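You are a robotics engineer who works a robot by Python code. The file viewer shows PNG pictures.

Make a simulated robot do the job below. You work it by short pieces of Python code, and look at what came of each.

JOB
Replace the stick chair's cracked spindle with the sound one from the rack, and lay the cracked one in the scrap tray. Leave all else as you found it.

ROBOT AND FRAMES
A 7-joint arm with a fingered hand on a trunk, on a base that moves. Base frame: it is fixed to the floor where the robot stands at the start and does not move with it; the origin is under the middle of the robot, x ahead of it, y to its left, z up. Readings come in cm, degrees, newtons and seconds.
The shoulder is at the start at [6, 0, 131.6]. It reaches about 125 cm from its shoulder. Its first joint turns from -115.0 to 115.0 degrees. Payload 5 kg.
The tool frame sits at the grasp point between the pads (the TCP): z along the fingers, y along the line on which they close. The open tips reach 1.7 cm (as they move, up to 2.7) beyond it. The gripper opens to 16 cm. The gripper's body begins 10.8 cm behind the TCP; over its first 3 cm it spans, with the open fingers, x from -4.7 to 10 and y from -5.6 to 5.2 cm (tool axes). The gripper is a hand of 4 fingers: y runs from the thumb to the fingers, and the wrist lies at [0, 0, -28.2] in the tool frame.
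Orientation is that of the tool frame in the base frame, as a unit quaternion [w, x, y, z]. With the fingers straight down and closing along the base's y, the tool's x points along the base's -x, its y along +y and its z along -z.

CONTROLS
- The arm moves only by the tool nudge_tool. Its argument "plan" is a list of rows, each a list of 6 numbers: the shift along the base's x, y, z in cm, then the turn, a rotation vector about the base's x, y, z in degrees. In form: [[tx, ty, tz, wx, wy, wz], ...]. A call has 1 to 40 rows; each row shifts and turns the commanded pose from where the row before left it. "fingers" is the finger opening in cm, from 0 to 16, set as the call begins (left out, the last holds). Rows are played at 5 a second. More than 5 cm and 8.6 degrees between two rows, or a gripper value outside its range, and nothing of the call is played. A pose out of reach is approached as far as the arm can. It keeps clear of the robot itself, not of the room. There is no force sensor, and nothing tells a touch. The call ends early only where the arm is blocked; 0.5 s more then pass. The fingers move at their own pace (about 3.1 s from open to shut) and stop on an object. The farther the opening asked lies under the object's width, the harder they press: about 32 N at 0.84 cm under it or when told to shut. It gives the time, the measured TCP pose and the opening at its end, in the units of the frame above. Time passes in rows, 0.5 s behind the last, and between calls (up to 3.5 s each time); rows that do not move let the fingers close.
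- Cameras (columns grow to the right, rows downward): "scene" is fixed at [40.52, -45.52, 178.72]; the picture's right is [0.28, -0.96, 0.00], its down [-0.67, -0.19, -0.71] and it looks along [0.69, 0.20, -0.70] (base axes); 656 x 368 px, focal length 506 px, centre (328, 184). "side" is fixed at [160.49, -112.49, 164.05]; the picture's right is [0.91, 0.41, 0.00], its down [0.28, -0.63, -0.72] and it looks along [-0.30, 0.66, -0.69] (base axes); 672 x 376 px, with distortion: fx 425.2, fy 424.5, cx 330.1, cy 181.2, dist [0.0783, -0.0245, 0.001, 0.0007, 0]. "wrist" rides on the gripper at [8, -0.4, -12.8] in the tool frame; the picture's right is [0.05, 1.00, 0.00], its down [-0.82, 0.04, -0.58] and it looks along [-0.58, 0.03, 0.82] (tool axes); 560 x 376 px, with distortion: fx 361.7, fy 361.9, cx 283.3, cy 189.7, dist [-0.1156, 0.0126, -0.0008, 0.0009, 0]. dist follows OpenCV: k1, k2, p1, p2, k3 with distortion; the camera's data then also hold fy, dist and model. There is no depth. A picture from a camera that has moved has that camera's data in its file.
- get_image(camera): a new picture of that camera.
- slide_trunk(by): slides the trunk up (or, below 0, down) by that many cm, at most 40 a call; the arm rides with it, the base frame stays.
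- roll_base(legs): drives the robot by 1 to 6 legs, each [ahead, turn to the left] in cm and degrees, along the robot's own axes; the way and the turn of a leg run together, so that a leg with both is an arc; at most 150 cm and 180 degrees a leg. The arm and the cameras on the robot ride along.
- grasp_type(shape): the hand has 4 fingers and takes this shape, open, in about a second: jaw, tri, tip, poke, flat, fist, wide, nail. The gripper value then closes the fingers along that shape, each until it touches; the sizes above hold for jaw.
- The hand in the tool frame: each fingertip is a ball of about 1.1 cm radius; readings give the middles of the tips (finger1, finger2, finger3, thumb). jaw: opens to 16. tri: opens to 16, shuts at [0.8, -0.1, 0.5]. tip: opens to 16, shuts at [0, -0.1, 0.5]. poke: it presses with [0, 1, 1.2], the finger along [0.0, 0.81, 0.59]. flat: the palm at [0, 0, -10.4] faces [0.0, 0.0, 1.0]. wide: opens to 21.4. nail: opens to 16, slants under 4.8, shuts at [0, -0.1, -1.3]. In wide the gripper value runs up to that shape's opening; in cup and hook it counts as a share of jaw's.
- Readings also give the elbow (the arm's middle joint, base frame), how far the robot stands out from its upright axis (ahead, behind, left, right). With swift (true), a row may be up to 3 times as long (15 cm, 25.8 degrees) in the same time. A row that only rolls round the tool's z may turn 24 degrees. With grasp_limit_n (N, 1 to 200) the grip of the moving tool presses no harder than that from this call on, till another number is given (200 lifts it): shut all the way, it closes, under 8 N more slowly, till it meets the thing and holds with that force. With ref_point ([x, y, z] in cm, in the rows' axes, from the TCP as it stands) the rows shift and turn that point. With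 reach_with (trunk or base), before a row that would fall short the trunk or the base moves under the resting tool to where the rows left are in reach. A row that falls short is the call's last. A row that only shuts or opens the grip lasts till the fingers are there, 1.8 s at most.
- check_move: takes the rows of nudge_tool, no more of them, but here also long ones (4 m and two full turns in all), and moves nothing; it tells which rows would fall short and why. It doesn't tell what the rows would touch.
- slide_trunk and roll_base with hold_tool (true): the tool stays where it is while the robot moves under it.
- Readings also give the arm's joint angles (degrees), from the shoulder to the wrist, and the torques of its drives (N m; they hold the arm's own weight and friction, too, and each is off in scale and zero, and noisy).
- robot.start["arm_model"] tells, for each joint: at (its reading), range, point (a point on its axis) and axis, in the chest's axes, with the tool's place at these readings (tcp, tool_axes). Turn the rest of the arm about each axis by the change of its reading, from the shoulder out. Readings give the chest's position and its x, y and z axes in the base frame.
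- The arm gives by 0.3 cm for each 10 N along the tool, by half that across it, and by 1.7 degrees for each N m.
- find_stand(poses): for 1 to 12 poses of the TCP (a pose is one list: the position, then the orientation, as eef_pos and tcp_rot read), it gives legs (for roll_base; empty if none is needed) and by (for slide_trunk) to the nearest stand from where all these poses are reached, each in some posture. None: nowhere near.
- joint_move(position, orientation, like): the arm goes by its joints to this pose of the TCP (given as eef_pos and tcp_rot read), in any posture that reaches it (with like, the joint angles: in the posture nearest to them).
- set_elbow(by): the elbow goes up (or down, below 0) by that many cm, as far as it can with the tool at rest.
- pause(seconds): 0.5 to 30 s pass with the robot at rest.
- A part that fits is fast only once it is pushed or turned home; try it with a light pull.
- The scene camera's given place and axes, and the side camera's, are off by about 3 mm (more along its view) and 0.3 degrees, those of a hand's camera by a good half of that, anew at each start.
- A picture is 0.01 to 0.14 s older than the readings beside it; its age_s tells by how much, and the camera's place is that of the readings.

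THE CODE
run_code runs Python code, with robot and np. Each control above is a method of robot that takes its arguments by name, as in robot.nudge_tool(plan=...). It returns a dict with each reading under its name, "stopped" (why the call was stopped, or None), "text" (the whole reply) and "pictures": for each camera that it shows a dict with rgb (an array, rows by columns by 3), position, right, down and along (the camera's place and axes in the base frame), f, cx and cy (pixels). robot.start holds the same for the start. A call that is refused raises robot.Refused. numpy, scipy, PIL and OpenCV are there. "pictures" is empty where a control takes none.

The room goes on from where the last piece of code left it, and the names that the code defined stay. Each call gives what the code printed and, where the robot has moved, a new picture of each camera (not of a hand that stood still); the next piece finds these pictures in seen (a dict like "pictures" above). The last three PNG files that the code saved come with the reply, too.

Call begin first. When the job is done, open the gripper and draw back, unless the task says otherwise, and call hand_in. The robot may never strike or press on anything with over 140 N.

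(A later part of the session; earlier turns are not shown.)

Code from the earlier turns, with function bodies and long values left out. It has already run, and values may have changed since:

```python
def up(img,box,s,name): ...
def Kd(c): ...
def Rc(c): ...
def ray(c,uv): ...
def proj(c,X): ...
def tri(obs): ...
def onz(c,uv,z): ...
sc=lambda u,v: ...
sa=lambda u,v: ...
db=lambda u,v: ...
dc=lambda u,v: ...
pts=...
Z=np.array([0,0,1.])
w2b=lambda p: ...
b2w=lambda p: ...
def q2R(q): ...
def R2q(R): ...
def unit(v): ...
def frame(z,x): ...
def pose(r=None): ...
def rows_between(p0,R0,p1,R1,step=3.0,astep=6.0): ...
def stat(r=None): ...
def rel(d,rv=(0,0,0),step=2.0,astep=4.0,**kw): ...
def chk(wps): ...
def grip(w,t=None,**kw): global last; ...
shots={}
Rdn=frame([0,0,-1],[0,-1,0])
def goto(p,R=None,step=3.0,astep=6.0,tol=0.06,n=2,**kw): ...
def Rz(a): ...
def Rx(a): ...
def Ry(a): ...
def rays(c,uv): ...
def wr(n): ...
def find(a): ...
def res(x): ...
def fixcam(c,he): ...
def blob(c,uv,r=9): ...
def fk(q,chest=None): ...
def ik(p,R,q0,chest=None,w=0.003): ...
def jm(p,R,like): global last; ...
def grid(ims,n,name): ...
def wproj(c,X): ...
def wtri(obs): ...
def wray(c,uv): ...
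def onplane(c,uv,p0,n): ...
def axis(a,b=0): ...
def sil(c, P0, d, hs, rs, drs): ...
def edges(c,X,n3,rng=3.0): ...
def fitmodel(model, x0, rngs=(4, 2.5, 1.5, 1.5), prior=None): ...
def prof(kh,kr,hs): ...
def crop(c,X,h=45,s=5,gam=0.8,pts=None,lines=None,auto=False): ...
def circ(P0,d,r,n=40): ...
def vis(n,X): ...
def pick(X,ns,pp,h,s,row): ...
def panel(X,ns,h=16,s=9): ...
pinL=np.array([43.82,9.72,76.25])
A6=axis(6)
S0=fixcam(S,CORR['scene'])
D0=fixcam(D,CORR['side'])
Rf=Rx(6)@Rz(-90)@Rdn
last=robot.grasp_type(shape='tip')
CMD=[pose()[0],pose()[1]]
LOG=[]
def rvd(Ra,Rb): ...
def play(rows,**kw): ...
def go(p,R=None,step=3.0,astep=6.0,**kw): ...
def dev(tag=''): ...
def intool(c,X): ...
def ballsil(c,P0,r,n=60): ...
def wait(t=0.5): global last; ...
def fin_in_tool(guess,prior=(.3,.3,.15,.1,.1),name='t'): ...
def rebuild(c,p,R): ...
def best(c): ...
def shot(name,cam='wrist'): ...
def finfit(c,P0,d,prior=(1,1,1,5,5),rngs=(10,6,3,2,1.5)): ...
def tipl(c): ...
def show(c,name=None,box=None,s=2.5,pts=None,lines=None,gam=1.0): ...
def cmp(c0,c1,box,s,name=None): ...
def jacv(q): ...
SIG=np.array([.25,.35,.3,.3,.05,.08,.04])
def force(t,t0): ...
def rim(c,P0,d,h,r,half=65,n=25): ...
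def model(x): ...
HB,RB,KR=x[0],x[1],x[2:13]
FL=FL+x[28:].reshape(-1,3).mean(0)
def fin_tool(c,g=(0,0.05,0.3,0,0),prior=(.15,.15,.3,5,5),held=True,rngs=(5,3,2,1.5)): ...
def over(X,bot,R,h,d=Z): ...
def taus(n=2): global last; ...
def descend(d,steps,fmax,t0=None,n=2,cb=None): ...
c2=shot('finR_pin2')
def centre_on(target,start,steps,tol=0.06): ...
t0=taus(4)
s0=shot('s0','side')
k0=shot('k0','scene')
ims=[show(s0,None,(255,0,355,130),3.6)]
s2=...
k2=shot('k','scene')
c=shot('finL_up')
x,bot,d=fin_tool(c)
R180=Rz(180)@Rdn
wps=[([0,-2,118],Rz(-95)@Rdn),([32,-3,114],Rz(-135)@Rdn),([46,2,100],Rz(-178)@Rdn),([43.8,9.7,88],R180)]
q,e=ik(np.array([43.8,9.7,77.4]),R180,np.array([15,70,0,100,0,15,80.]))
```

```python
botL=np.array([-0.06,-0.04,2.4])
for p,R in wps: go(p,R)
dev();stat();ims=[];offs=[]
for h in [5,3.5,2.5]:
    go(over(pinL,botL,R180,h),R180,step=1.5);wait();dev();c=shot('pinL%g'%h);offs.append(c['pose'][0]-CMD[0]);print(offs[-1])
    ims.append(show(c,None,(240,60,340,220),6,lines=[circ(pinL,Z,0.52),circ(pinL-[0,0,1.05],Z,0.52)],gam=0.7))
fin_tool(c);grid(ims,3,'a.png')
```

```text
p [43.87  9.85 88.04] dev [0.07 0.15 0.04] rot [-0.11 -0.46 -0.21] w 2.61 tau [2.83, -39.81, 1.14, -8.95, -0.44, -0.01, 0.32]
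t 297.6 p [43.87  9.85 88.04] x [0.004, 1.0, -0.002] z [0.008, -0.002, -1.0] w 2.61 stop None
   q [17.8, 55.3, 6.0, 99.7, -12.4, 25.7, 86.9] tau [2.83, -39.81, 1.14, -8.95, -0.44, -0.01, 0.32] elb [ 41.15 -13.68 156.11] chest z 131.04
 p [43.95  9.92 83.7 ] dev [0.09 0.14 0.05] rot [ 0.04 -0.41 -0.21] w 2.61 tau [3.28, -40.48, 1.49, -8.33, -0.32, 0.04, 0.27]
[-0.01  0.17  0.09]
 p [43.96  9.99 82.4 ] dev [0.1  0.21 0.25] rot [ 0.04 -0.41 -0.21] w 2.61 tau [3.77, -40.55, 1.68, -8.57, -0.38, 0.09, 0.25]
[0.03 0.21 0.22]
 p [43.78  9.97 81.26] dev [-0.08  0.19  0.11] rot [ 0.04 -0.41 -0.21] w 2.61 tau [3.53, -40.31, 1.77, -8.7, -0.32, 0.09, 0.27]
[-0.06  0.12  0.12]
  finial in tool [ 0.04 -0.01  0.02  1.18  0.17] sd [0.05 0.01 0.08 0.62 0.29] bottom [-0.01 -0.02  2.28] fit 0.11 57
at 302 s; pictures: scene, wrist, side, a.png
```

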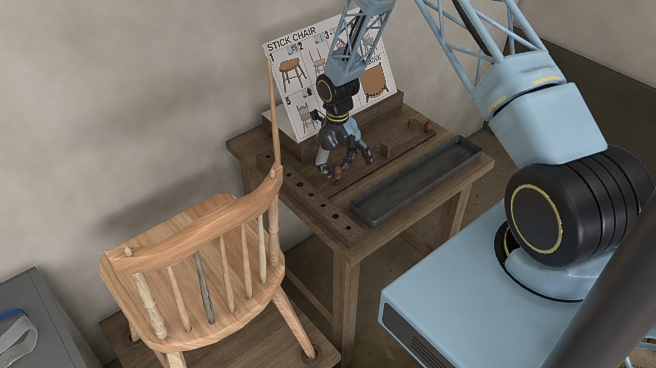

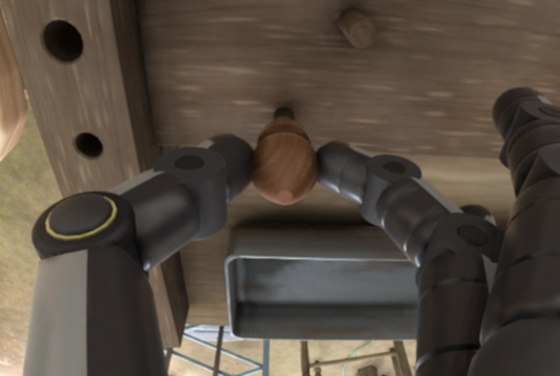

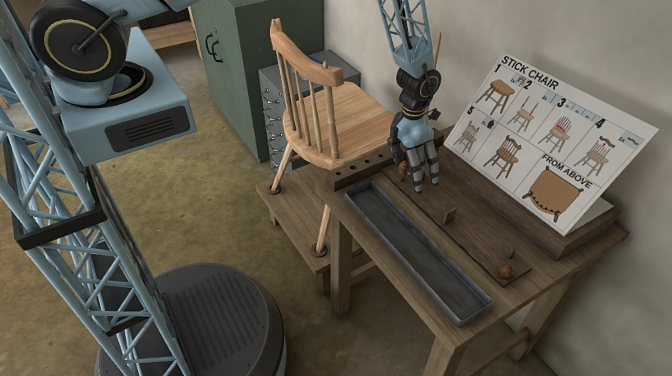

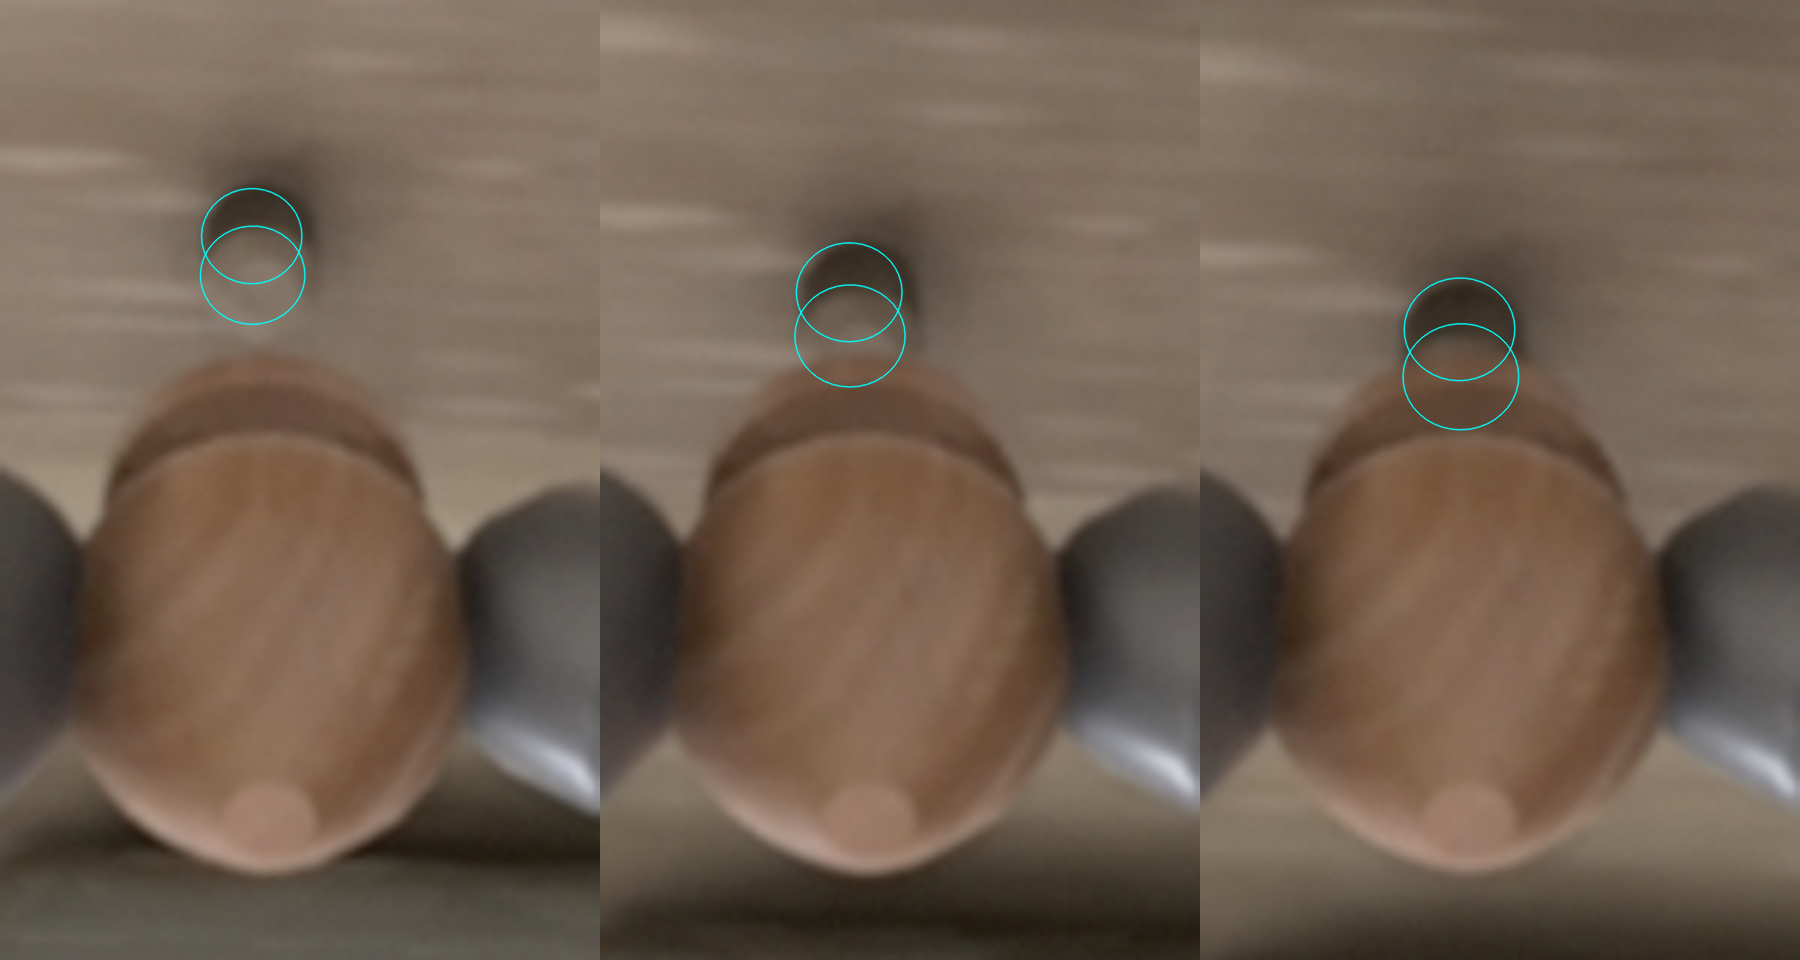

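```python
rel([0.05,-0.22,-2.1],step=0.5)
tot,t0=descend(-Z,[0.3,0.3,0.25,0.25,0.25,0.2,0.2,0.15,0.15],3.0)
c=shot('t');x,b_,d=fin_tool(c);zb=(c['pose'][0]+c['pose'][1]@np.array([-.03,-.03,2.33]));print('bottom',zb)
if zb[2]<75.45:
    rel([0,0,0.1]);grip(5,1.2);c=shot('finL_pin');x,b_,d=fin_tool(c,(0,0.0,0.1,0,0),held=False);print(c['pose'][0]+c['pose'][1]@x[:3])
    cmdPinL=(CMD[0].copy(),CMD[1].copy())
    rel([0,0,6],step=1)
```

```text
0.30 F [ 0.   -0.11  0.18] dev [0.17 0.12 0.1 ] w 2.61
 0.60 F [ 0.06 -0.05  0.13] dev [-0.05  0.19  0.  ] w 2.61
 0.85 F [-0.32 -1.14  0.14] dev [-0.03  0.24  0.13] w 2.61
 1.10 F [-0.01 -0.3  -0.01] dev [-0.05  0.29  0.03] w 2.61
 1.35 F [-0.24 -0.65 -0.3 ] dev [0.07 0.19 0.21] w 2.61
 1.55 F [ 0.22 -0.06 -4.4 ] dev [0.1  0.2  0.37] w 2.62
  finial in tool [-0.05  0.02  0.19  4.64 -0.58] sd [0.07 0.07 0.16 0.94 1.97] bottom [-0.23  0.04  2.43] fit 0.17 40
bottom [43.88  9.67 75.52]
at 316 s; pictures: scene, wrist, side
```

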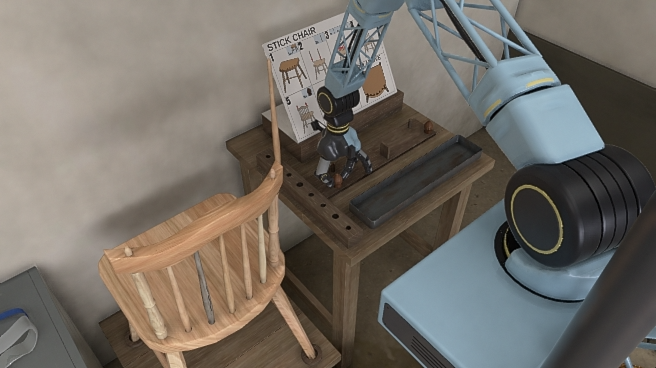

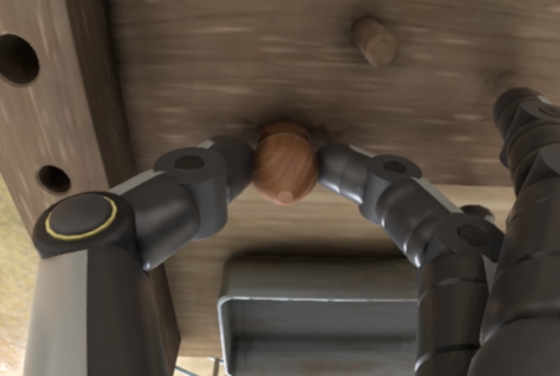

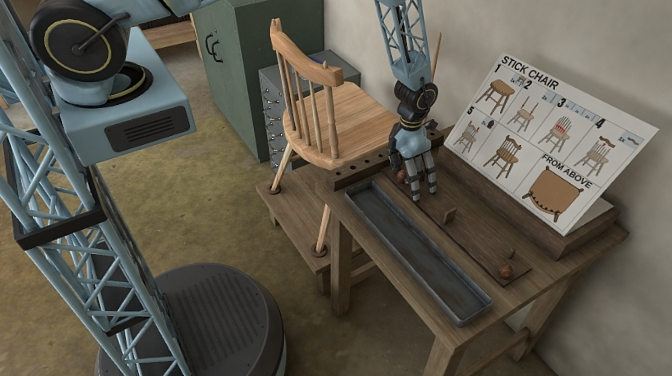

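```python
rel([0,0,0.1]);grip(5,1.2);c=shot('finL_pin');x,b_,d=fin_tool(c,(0,0.0,0.2,0,0),held=False);print(c['pose'][0]+c['pose'][1]@x[:3])
cmdPinL=(CMD[0].copy(),CMD[1].copy())
rel([0,0,6],step=1);wait();c2=shot('finL_pin2');grid([show(k,None,(220,60,360,220),5,gam=0.7) for k in (c,c2)],2,'a.png')
go([46,2,100],Rz(-178)@Rdn);go([32,-3,116],Rz(-135)@Rdn);go([14,-4,120],Rf)
last=robot.grasp_type(shape='jaw');wait(1)
vs={'r1':([8,-4,118],Rf),'r2':([-2,-5,118],Rf),'r3':([-2,-5,130],Rf)}
for k,(p,R) in vs.items():
    go(p,R);wait();shot(k);dev()
grid([show(shots[k],None,(100,0,460,376),1.7) for k in vs],3,'b.png');stat()
```

```text
finial in tool [-0.21  0.03  0.4   1.57  1.29] sd [0.02 0.   0.03 0.44 0.22] bottom [-0.28 -0.02  2.65] fit 0.38 96
[43.88  9.59 77.31]
 p [  7.99  -3.84 118.03] dev [-0.01  0.16  0.03] rot [ 0.35  0.04 -0.25] w 15.99 tau [3.7, -22.49, 4.83, -12.64, -0.41, -0.34, 0.25]
 p [ -2.13  -4.88 118.13] dev [-0.13  0.12  0.13] rot [ 0.38 -0.08 -0.15] w 15.99 tau [3.43, -24.83, 5.39, -12.88, -0.52, -0.03, 0.27]
 p [ -2.17  -4.87 130.08] dev [-0.17  0.13  0.08] rot [ 0.38 -0.08 -0.15] w 15.99 tau [3.57, -20.95, 3.51, -15.21, -0.52, -0.27, 0.27]
t 334.6 p [ -2.17  -4.87 130.08] x [-1.0, 0.003, -0.001] z [0.002, 0.111, -0.994] w 15.99 stop None
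   q [4.0, 15.9, 43.2, 109.8, -18.1, 54.7, 47.8] tau [3.57, -20.95, 3.51, -15.21, -0.52, -0.27, 0.27] elb [ 26.41 -38.34 178.1 ] chest z 130.85
at 335 s; pictures: scene, wrist, side, a.png, b.png
```

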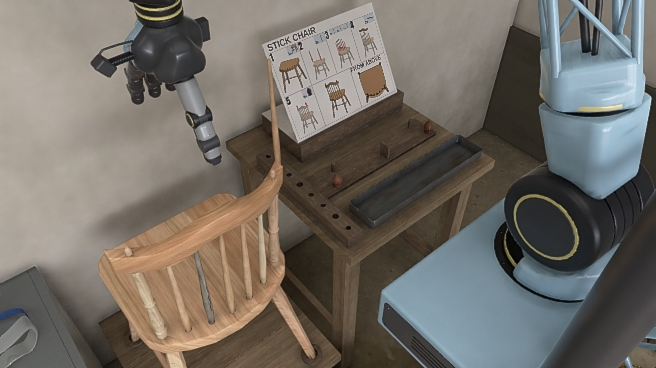

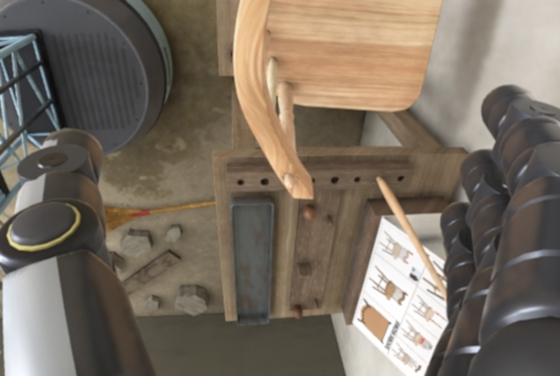

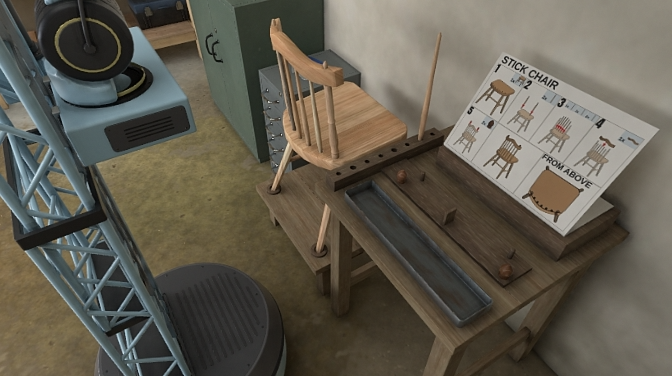

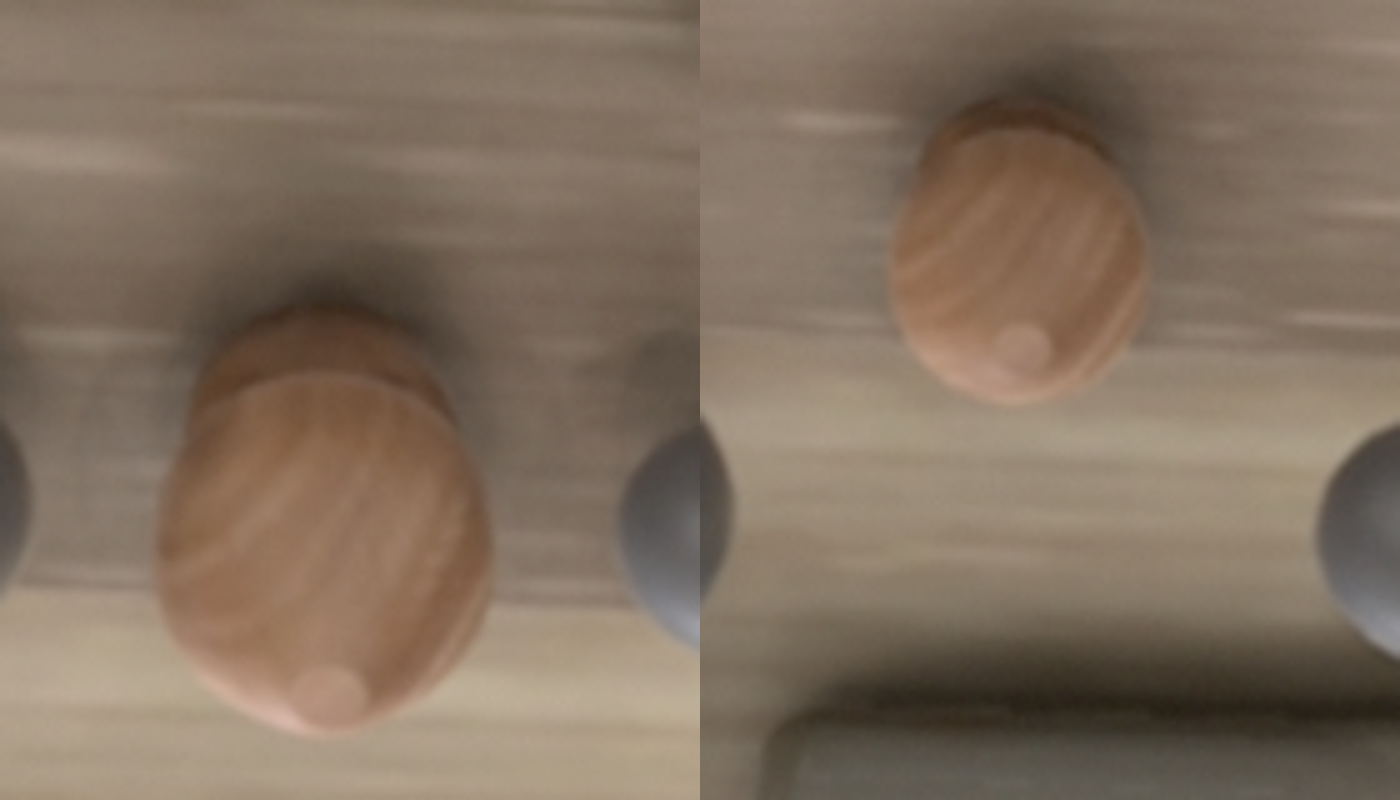

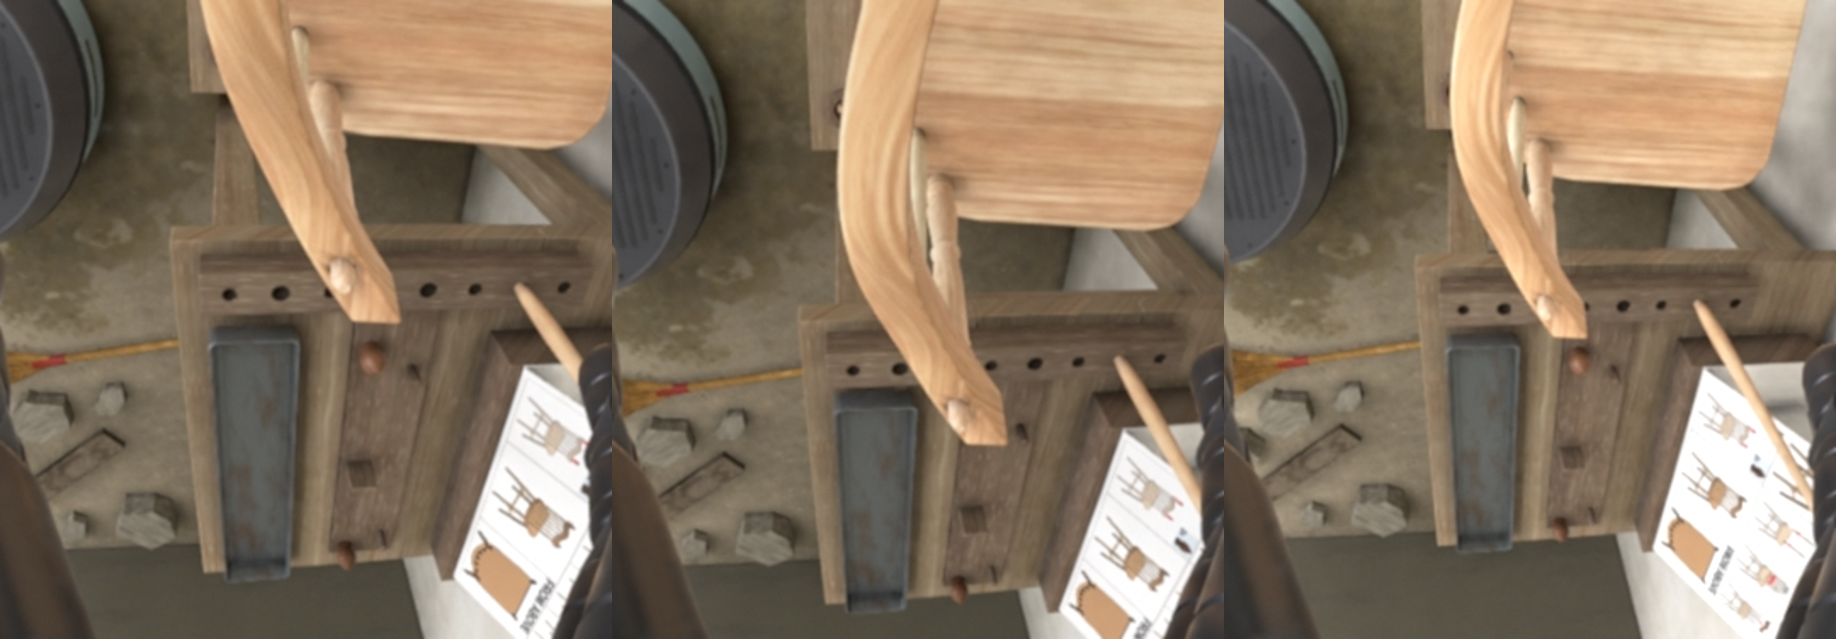

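```python
RB6=Rx(6);OB=np.array([-0.2,-0.35,105.2])+A6*HB   # back frame: origin between posts at finial-bottom level
k2w=lambda p:OB+np.array(p,float)@RB6.T
w2k=lambda p:(np.array(p,float)-OB)@RB6
print(OB,[w2k(wtri([(S0,pts[k][0]),(D0,pts[k][1])])[0]) for k in ['sp2b','sp3b','sp4b','sp5b','postRb']])
wc=lambda u:-5.13*(1-(u/16.5)**2)
# end corners of the rail
cn={'Rfront_top':[('r1',(100+398/1.7,321/1.7)),('sR',(342/1.5,(757-564)/1.5)),('fR2',(210+157/7,90+497/7))],
'Rback_top':[('r1',(100+356/1.7,321/1.7)),('sR',(409/1.5,(757-564)/1.5)),('fR2',(210+134/7,90+385/7))],
'Rfront_bot':[('sR',(339/1.5,(652-564)/1.5)),('sB',(200+89/3.5,995/3.5))],
'Rback_bot':[('sR',(400/1.5,(650-564)/1.5)),('sB',(200+205/3.5,985/3.5))]}
for k,v in cn.items():
    X,e=wtri([(shots[n],uv) for n,uv in v]);print(k,w2k(X),e)
def onsurf(c,uv,off):
    o,v=wray(c,uv);o=w2k(o);v=v@RB6
    from scipy.optimize import brentq
    t=brentq(lambda t:(o+v*t)[1]-wc((o+v*t)[0])-off,5,36);return o+v*t
for uv in [(778,451),(540,392),(300,318),(130,365),(1015,413),(1230,362),(1400,425)]: print('bot',onsurf(shots['mid1'],(60+uv[0]/3.5,uv[1]/3.5),-1.3))
for uv in [(778,737),(560,678),(280,562),(1000,690),(1240,601)]: print('top',onsurf(shots['mid1'],(60+uv[0]/3.5,uv[1]/3.5),1.3))
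```

```text
[ -0.2   -0.11 102.96] [array([ -5.59,  -4.48, -35.53]), array([ -0.03,  -5.15, -35.57]), array([  5.41,  -4.59, -35.49]), array([ 10.96,  -2.89, -35.67]), array([ 16.27,  -0.04, -35.77])]
Rfront_top [19.96  3.5  -0.15] [0.1  0.1  0.03]
Rback_top [19.93  0.82 -0.06] [0.18 0.15 0.14]
Rfront_bot [20.08  3.56 -5.33] [0. 0.]
Rback_bot [19.9   0.79 -5.38] [0.04 0.04]
bot [ 0.04 -6.43 -0.44]
bot [ 5.16 -5.93 -1.94]
bot [11.52 -3.93 -5.05]
Traceback (most recent call last):
  File "code40", line 18, in <module>
    for uv in [(778,451),(540,392),(300,318),(130,365),(1015,413),(1230,362),(1400,425)]: print('bot',onsurf(shots['mid1'],(60+uv[0]/3.5,uv[1]/3.5),-1.3))
                                                                                                      ~~~~~~^^^^^^^^^^^^^^^^^^^^^^^^^^^^^^^^^^^^^^^^^^^^^
  File "code40", line 17, in onsurf
    t=brentq(lambda t:(o+v*t)[1]-wc((o+v*t)[0])-off,5,36);return o+v*t
ValueError: f(a) and f(b) must have different signs
at 335 s; pictures: none, as the robot has not moved
```

```python
def onsurf(c,uv,off):
    o,v=wray(c,uv);o=w2k(o);v=v@RB6
    t=np.arange(5,60,0.01);Pp=o+np.outer(t,v);g=Pp[:,1]-wc(Pp[:,0])-off;i=np.argmax(g*g[0]<0);return Pp[i]
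for uv in [(778,451),(660,432),(540,392),(420,345),(300,318),(130,365),(1015,413),(1230,362),(1400,425)]: print('bot',onsurf(shots['mid1'],(60+uv[0]/3.5,uv[1]/3.5),-1.33))
for uv in [(778,737),(670,720),(560,678),(420,604),(280,562),(1000,690),(1240,601)]: print('top',onsurf(shots['mid1'],(60+uv[0]/3.5,uv[1]/3.5),1.33))
for uv in [(300,328),(150,324),(20,326)]: print('topL',onsurf(shots['fL2'],(210+uv[0]/7,90+uv[1]/7),1.33))
us=np.linspace(-20,20,81)
bot=lambda u:np.interp(np.abs(u),[0,2.6,5.2,8.2,11.5,14,16.5,20],[-0.45,-0.85,-1.95,-3.6,-5.0,-5.35,-5.35,-5.35])
top=lambda u:bot(u)+5.25
def rail_lines(T=lambda p:k2w(p)):
    return [T(np.c_[us,wc(us)+o_,f(us)]) for o_ in (-1.33,1.33) for f in (bot,top)]
grid([show(shots[k],None,None,1.6,lines=rail_lines()) for k in ['mid1','r2','top0','fL2']],2,'a.png')
```

```text
bot [ 0.04 -6.46 -0.42]
bot [ 2.5  -6.34 -0.83]
bot [ 5.15 -5.95 -1.92]
bot [ 8.11 -5.21 -3.51]
bot [11.51 -3.96 -5.02]
bot [17.2  -0.88 -5.57]
bot [-5.09 -5.97 -1.91]
bot [-10.92  -4.21  -4.79]
bot [-17.14  -0.92  -5.41]
top [-0.21 -3.79  4.91]
top [ 2.09 -3.72  4.6 ]
top [ 4.54 -3.41  3.64]
top [ 8.01 -2.59  1.7 ]
top [12.03 -1.07  0.1 ]
top [-5.1  -3.3   3.51]
top [-11.79  -1.17   0.18]
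topL [-13.82  -0.19  -0.51]
topL [-12.37  -0.91  -0.1 ]
topL [-11.18  -1.44   0.26]
at 335 s; pictures: a.png
```

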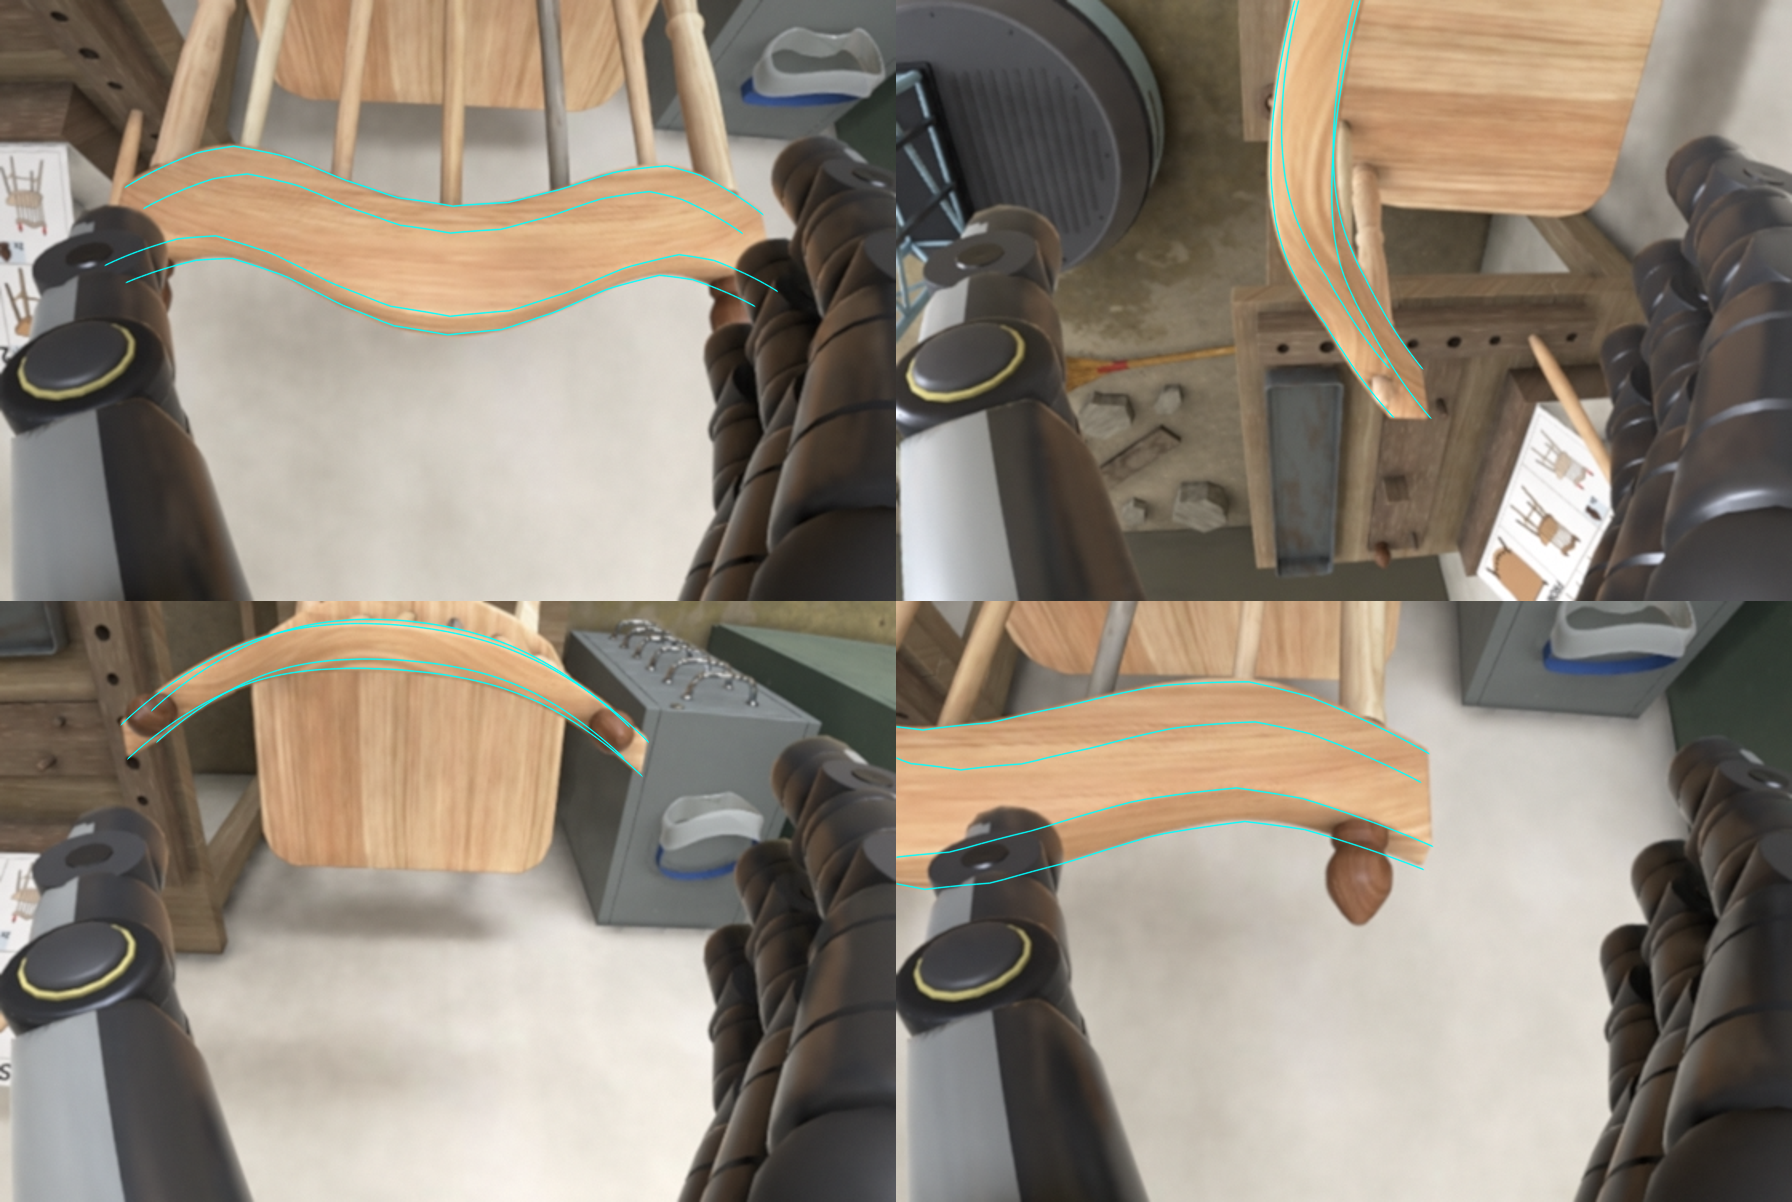

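```python
G=k2w([0,-5.08,2.6])   # TCP; tips at a=2.1
grip(6.5,1.0)
go(G+A6*8,Rf);go(G+A6*4.5,Rf,step=1.5);wait();c=shot('t');print(c['pose'][0]-CMD[0])
a=show(c,None,(130,0,430,376),2.5,lines=rail_lines())
go(G+[0.05,-0.14,-0.08],Rf,step=1.0);wait();c=shot('rail_pre');dev();print(w2k(c['pose'][0]))
b=show(c,None,(130,0,430,376),2.5,lines=rail_lines()+tipl(c));grid([a,b],2,'a.png')
```

```text
[-0.13  0.17  0.09]
 p [ -0.27  -5.34 104.93] dev [-0.12  0.23 -0.01] rot [ 0.34  0.03 -0.11] w 6.54 tau [3.02, -29.06, 4.76, -9.54, -0.48, -0.02, 0.32]
[-0.07 -5.    2.55]
at 343 s; pictures: scene, wrist, side, a.png
```

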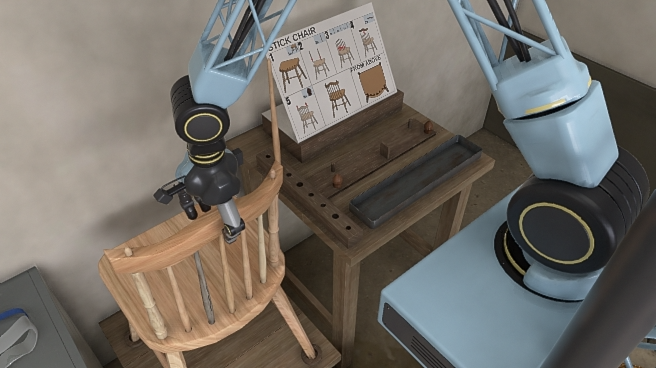

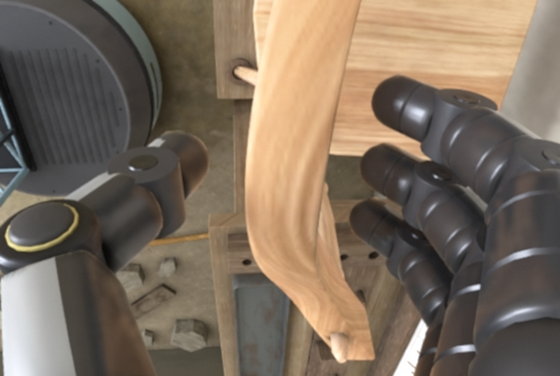

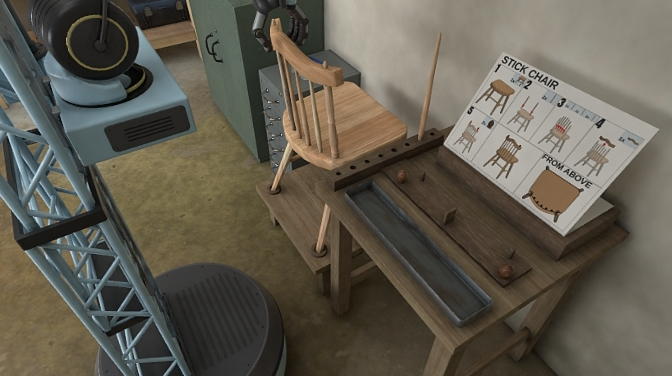

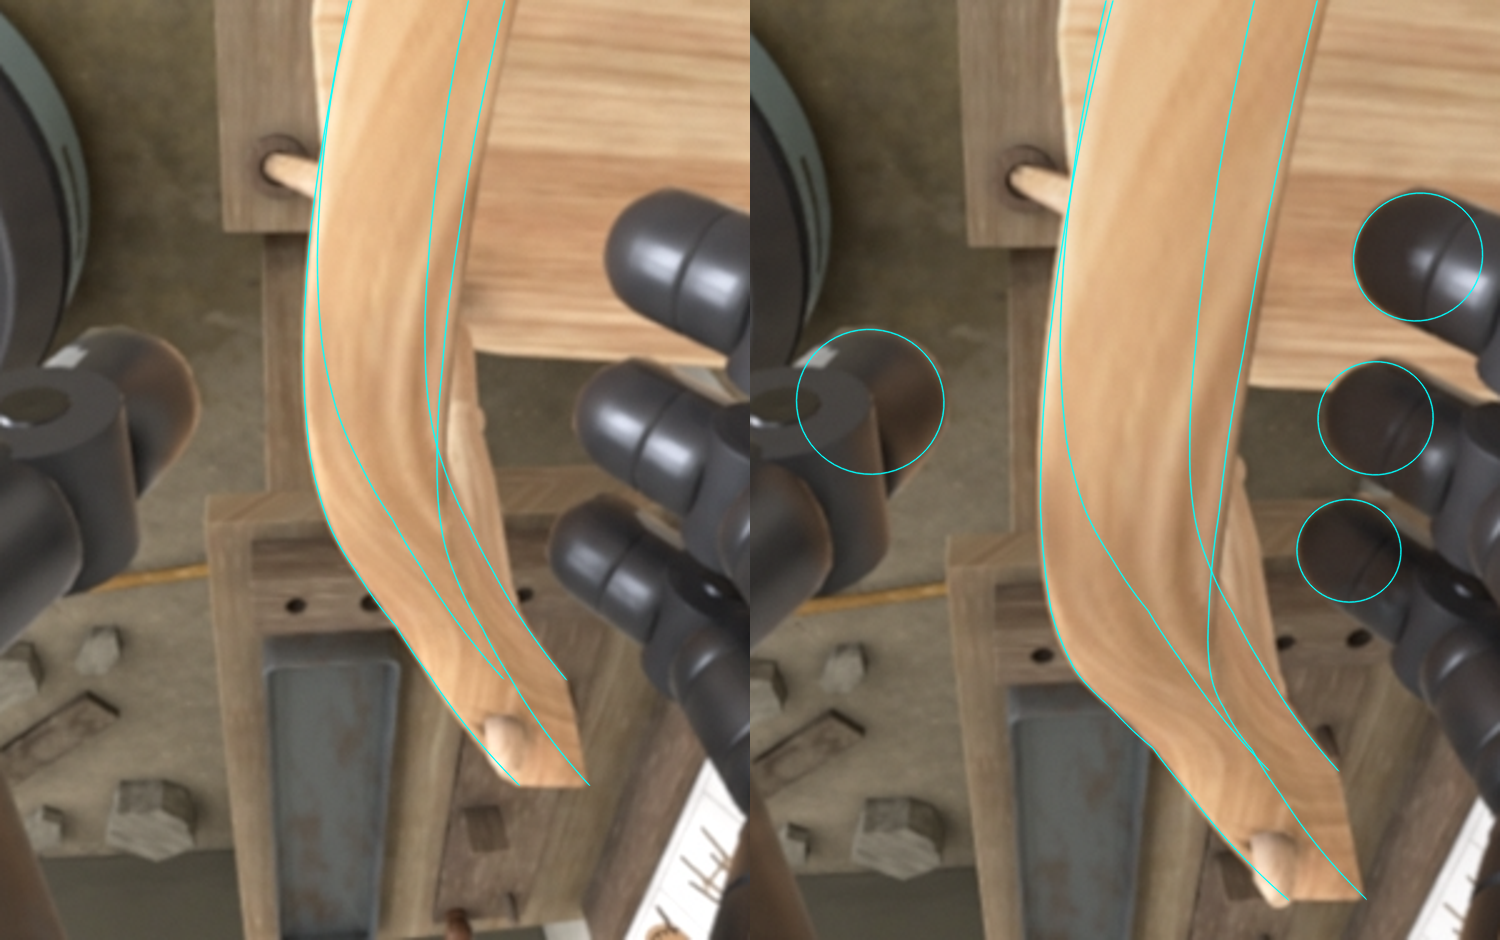

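```python
def wrench(t,t0):
    J=jacv(last['joint angles']);return np.linalg.lstsq(J/SIG[:,None],(t-t0)/SIG,rcond=None)[0]
t0=taus(6);s0=shot('s0','side');k0=shot('k0','scene')
grip(3.6,0.8);grip(0,1.5,grasp_limit_n=200);t=taus(4);dev('closed');print(last['fingertips'],wrench(t,t0))
c1=shot('rail_closed')
cmp(shots['rail_pre'],c1,(180,0,440,376),2.2,'a.png');
```

```text
closed p [ -0.27  -5.31 104.88] dev [-0.12  0.27 -0.06] rot [ 0.49 -0.05 -0.15] w 2.59 tau [3.15, -28.79, 5.54, -9.67, -0.34, 0.04, 0.28]
[[3.03, 2.32, 0.56], [-0.03, 2.29, 0.62], [-3.02, 2.37, 0.64], [0.04, -2.4, 0.25]] [-0.26 -0.33  0.87 -0.23 -0.09 -0.02]
at 354 s; pictures: scene, wrist, side, a.png
```

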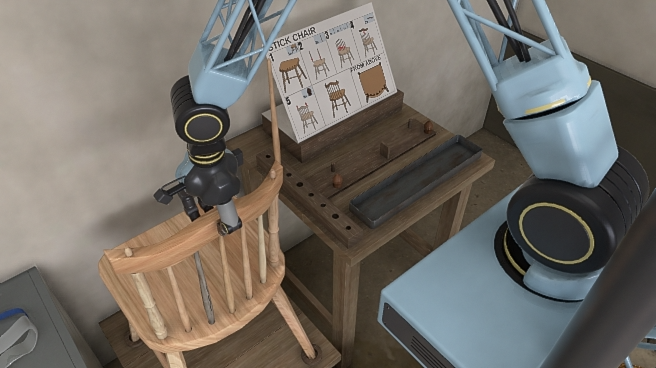

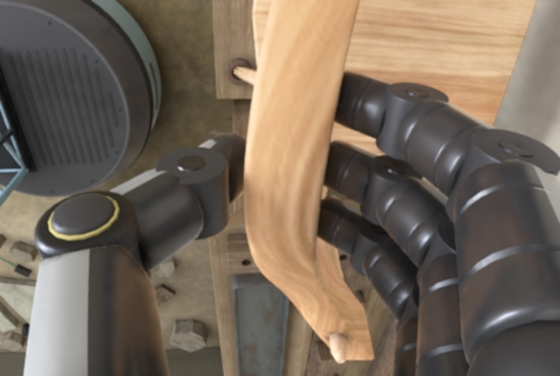

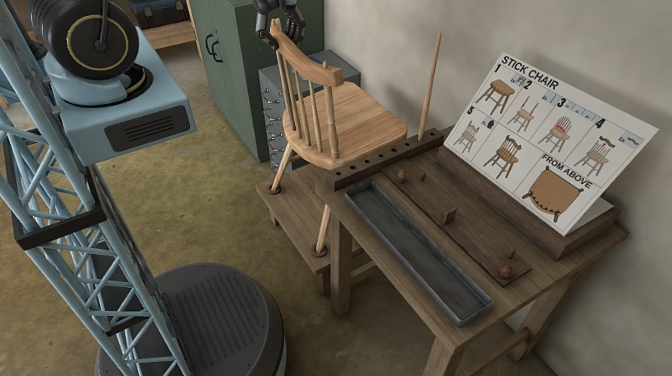

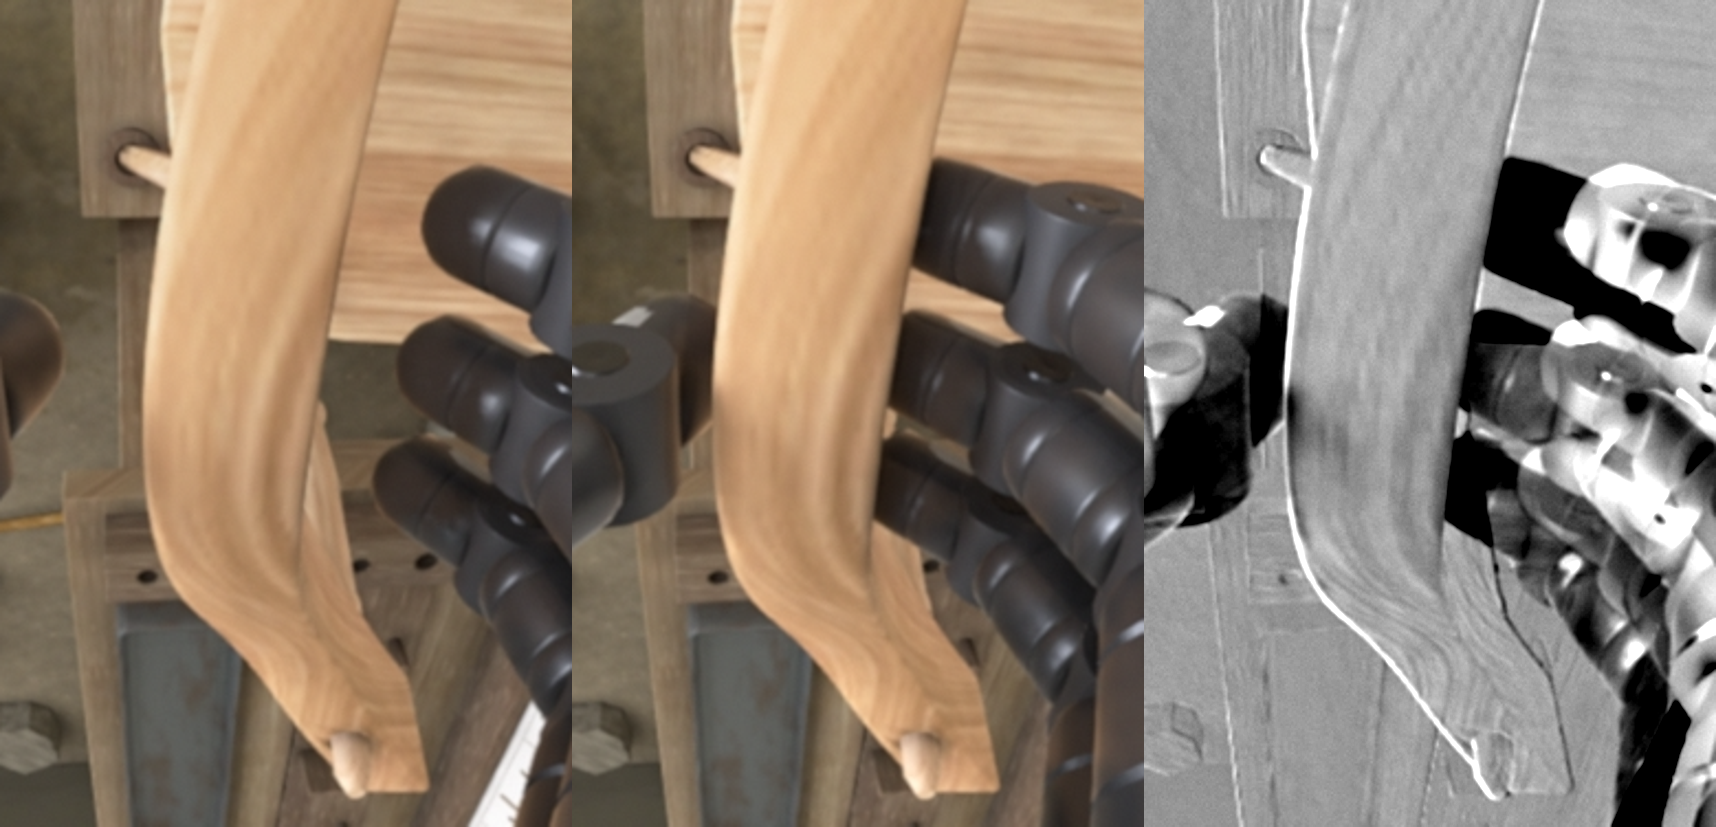

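```python
cmdRail=(CMD[0].copy(),CMD[1].copy())
rel([0,0,0],[-0.35,0,0]);t=taus(3);print(wrench(t,t0));cmdRail=(CMD[0].copy(),CMD[1].copy())
hR=0;ims=[show(s0,None,(265,10,355,170),4)];wi=[show(c1,None,(290,290,390,376),3.6)]
for i in range(4):
    rel(A6*0.2,step=0.1);hR+=0.2;t=taus(3);Wn=wrench(t,t0);print(round(hR,2),'W',Wn,'dev',LOG[-1])
    s2=shot('s','side');ims.append(show(s2,None,(265,10,355,170),4));wi.append(show(shot('t'),None,(290,290,390,376),3.6))
    if Wn[:3]@A6>22: break
k2=shot('k','scene')
grid(ims,5,'a.png');grid(wi,5,'b.png');cmp(k0,k2,(90,150,330,368),2.6,'c.png');
```

```text
[ 0.42 -2.01  1.93 -0.02 -0.04  0.  ]
0.2 W [-0.56 -2.47  3.65 -0.02 -0.26 -0.03] dev [-0.15  0.27 -0.19  0.26 -0.1  -0.26]
0.4 W [-0.35 -3.02  4.5  -0.05 -0.2  -0.02] dev [-0.05  0.39 -0.01  0.23  0.01 -0.26]
0.6 W [-0.61 -2.46  4.19 -0.19 -0.25  0.01] dev [-0.03  0.31 -0.16  0.26 -0.1  -0.23]
0.8 W [-0.29 -2.75  4.27 -0.07 -0.16  0.01] dev [ 0.    0.28 -0.1   0.11 -0.02 -0.22]
at 365 s; pictures: scene, wrist, side, a.png, b.png, c.png
```

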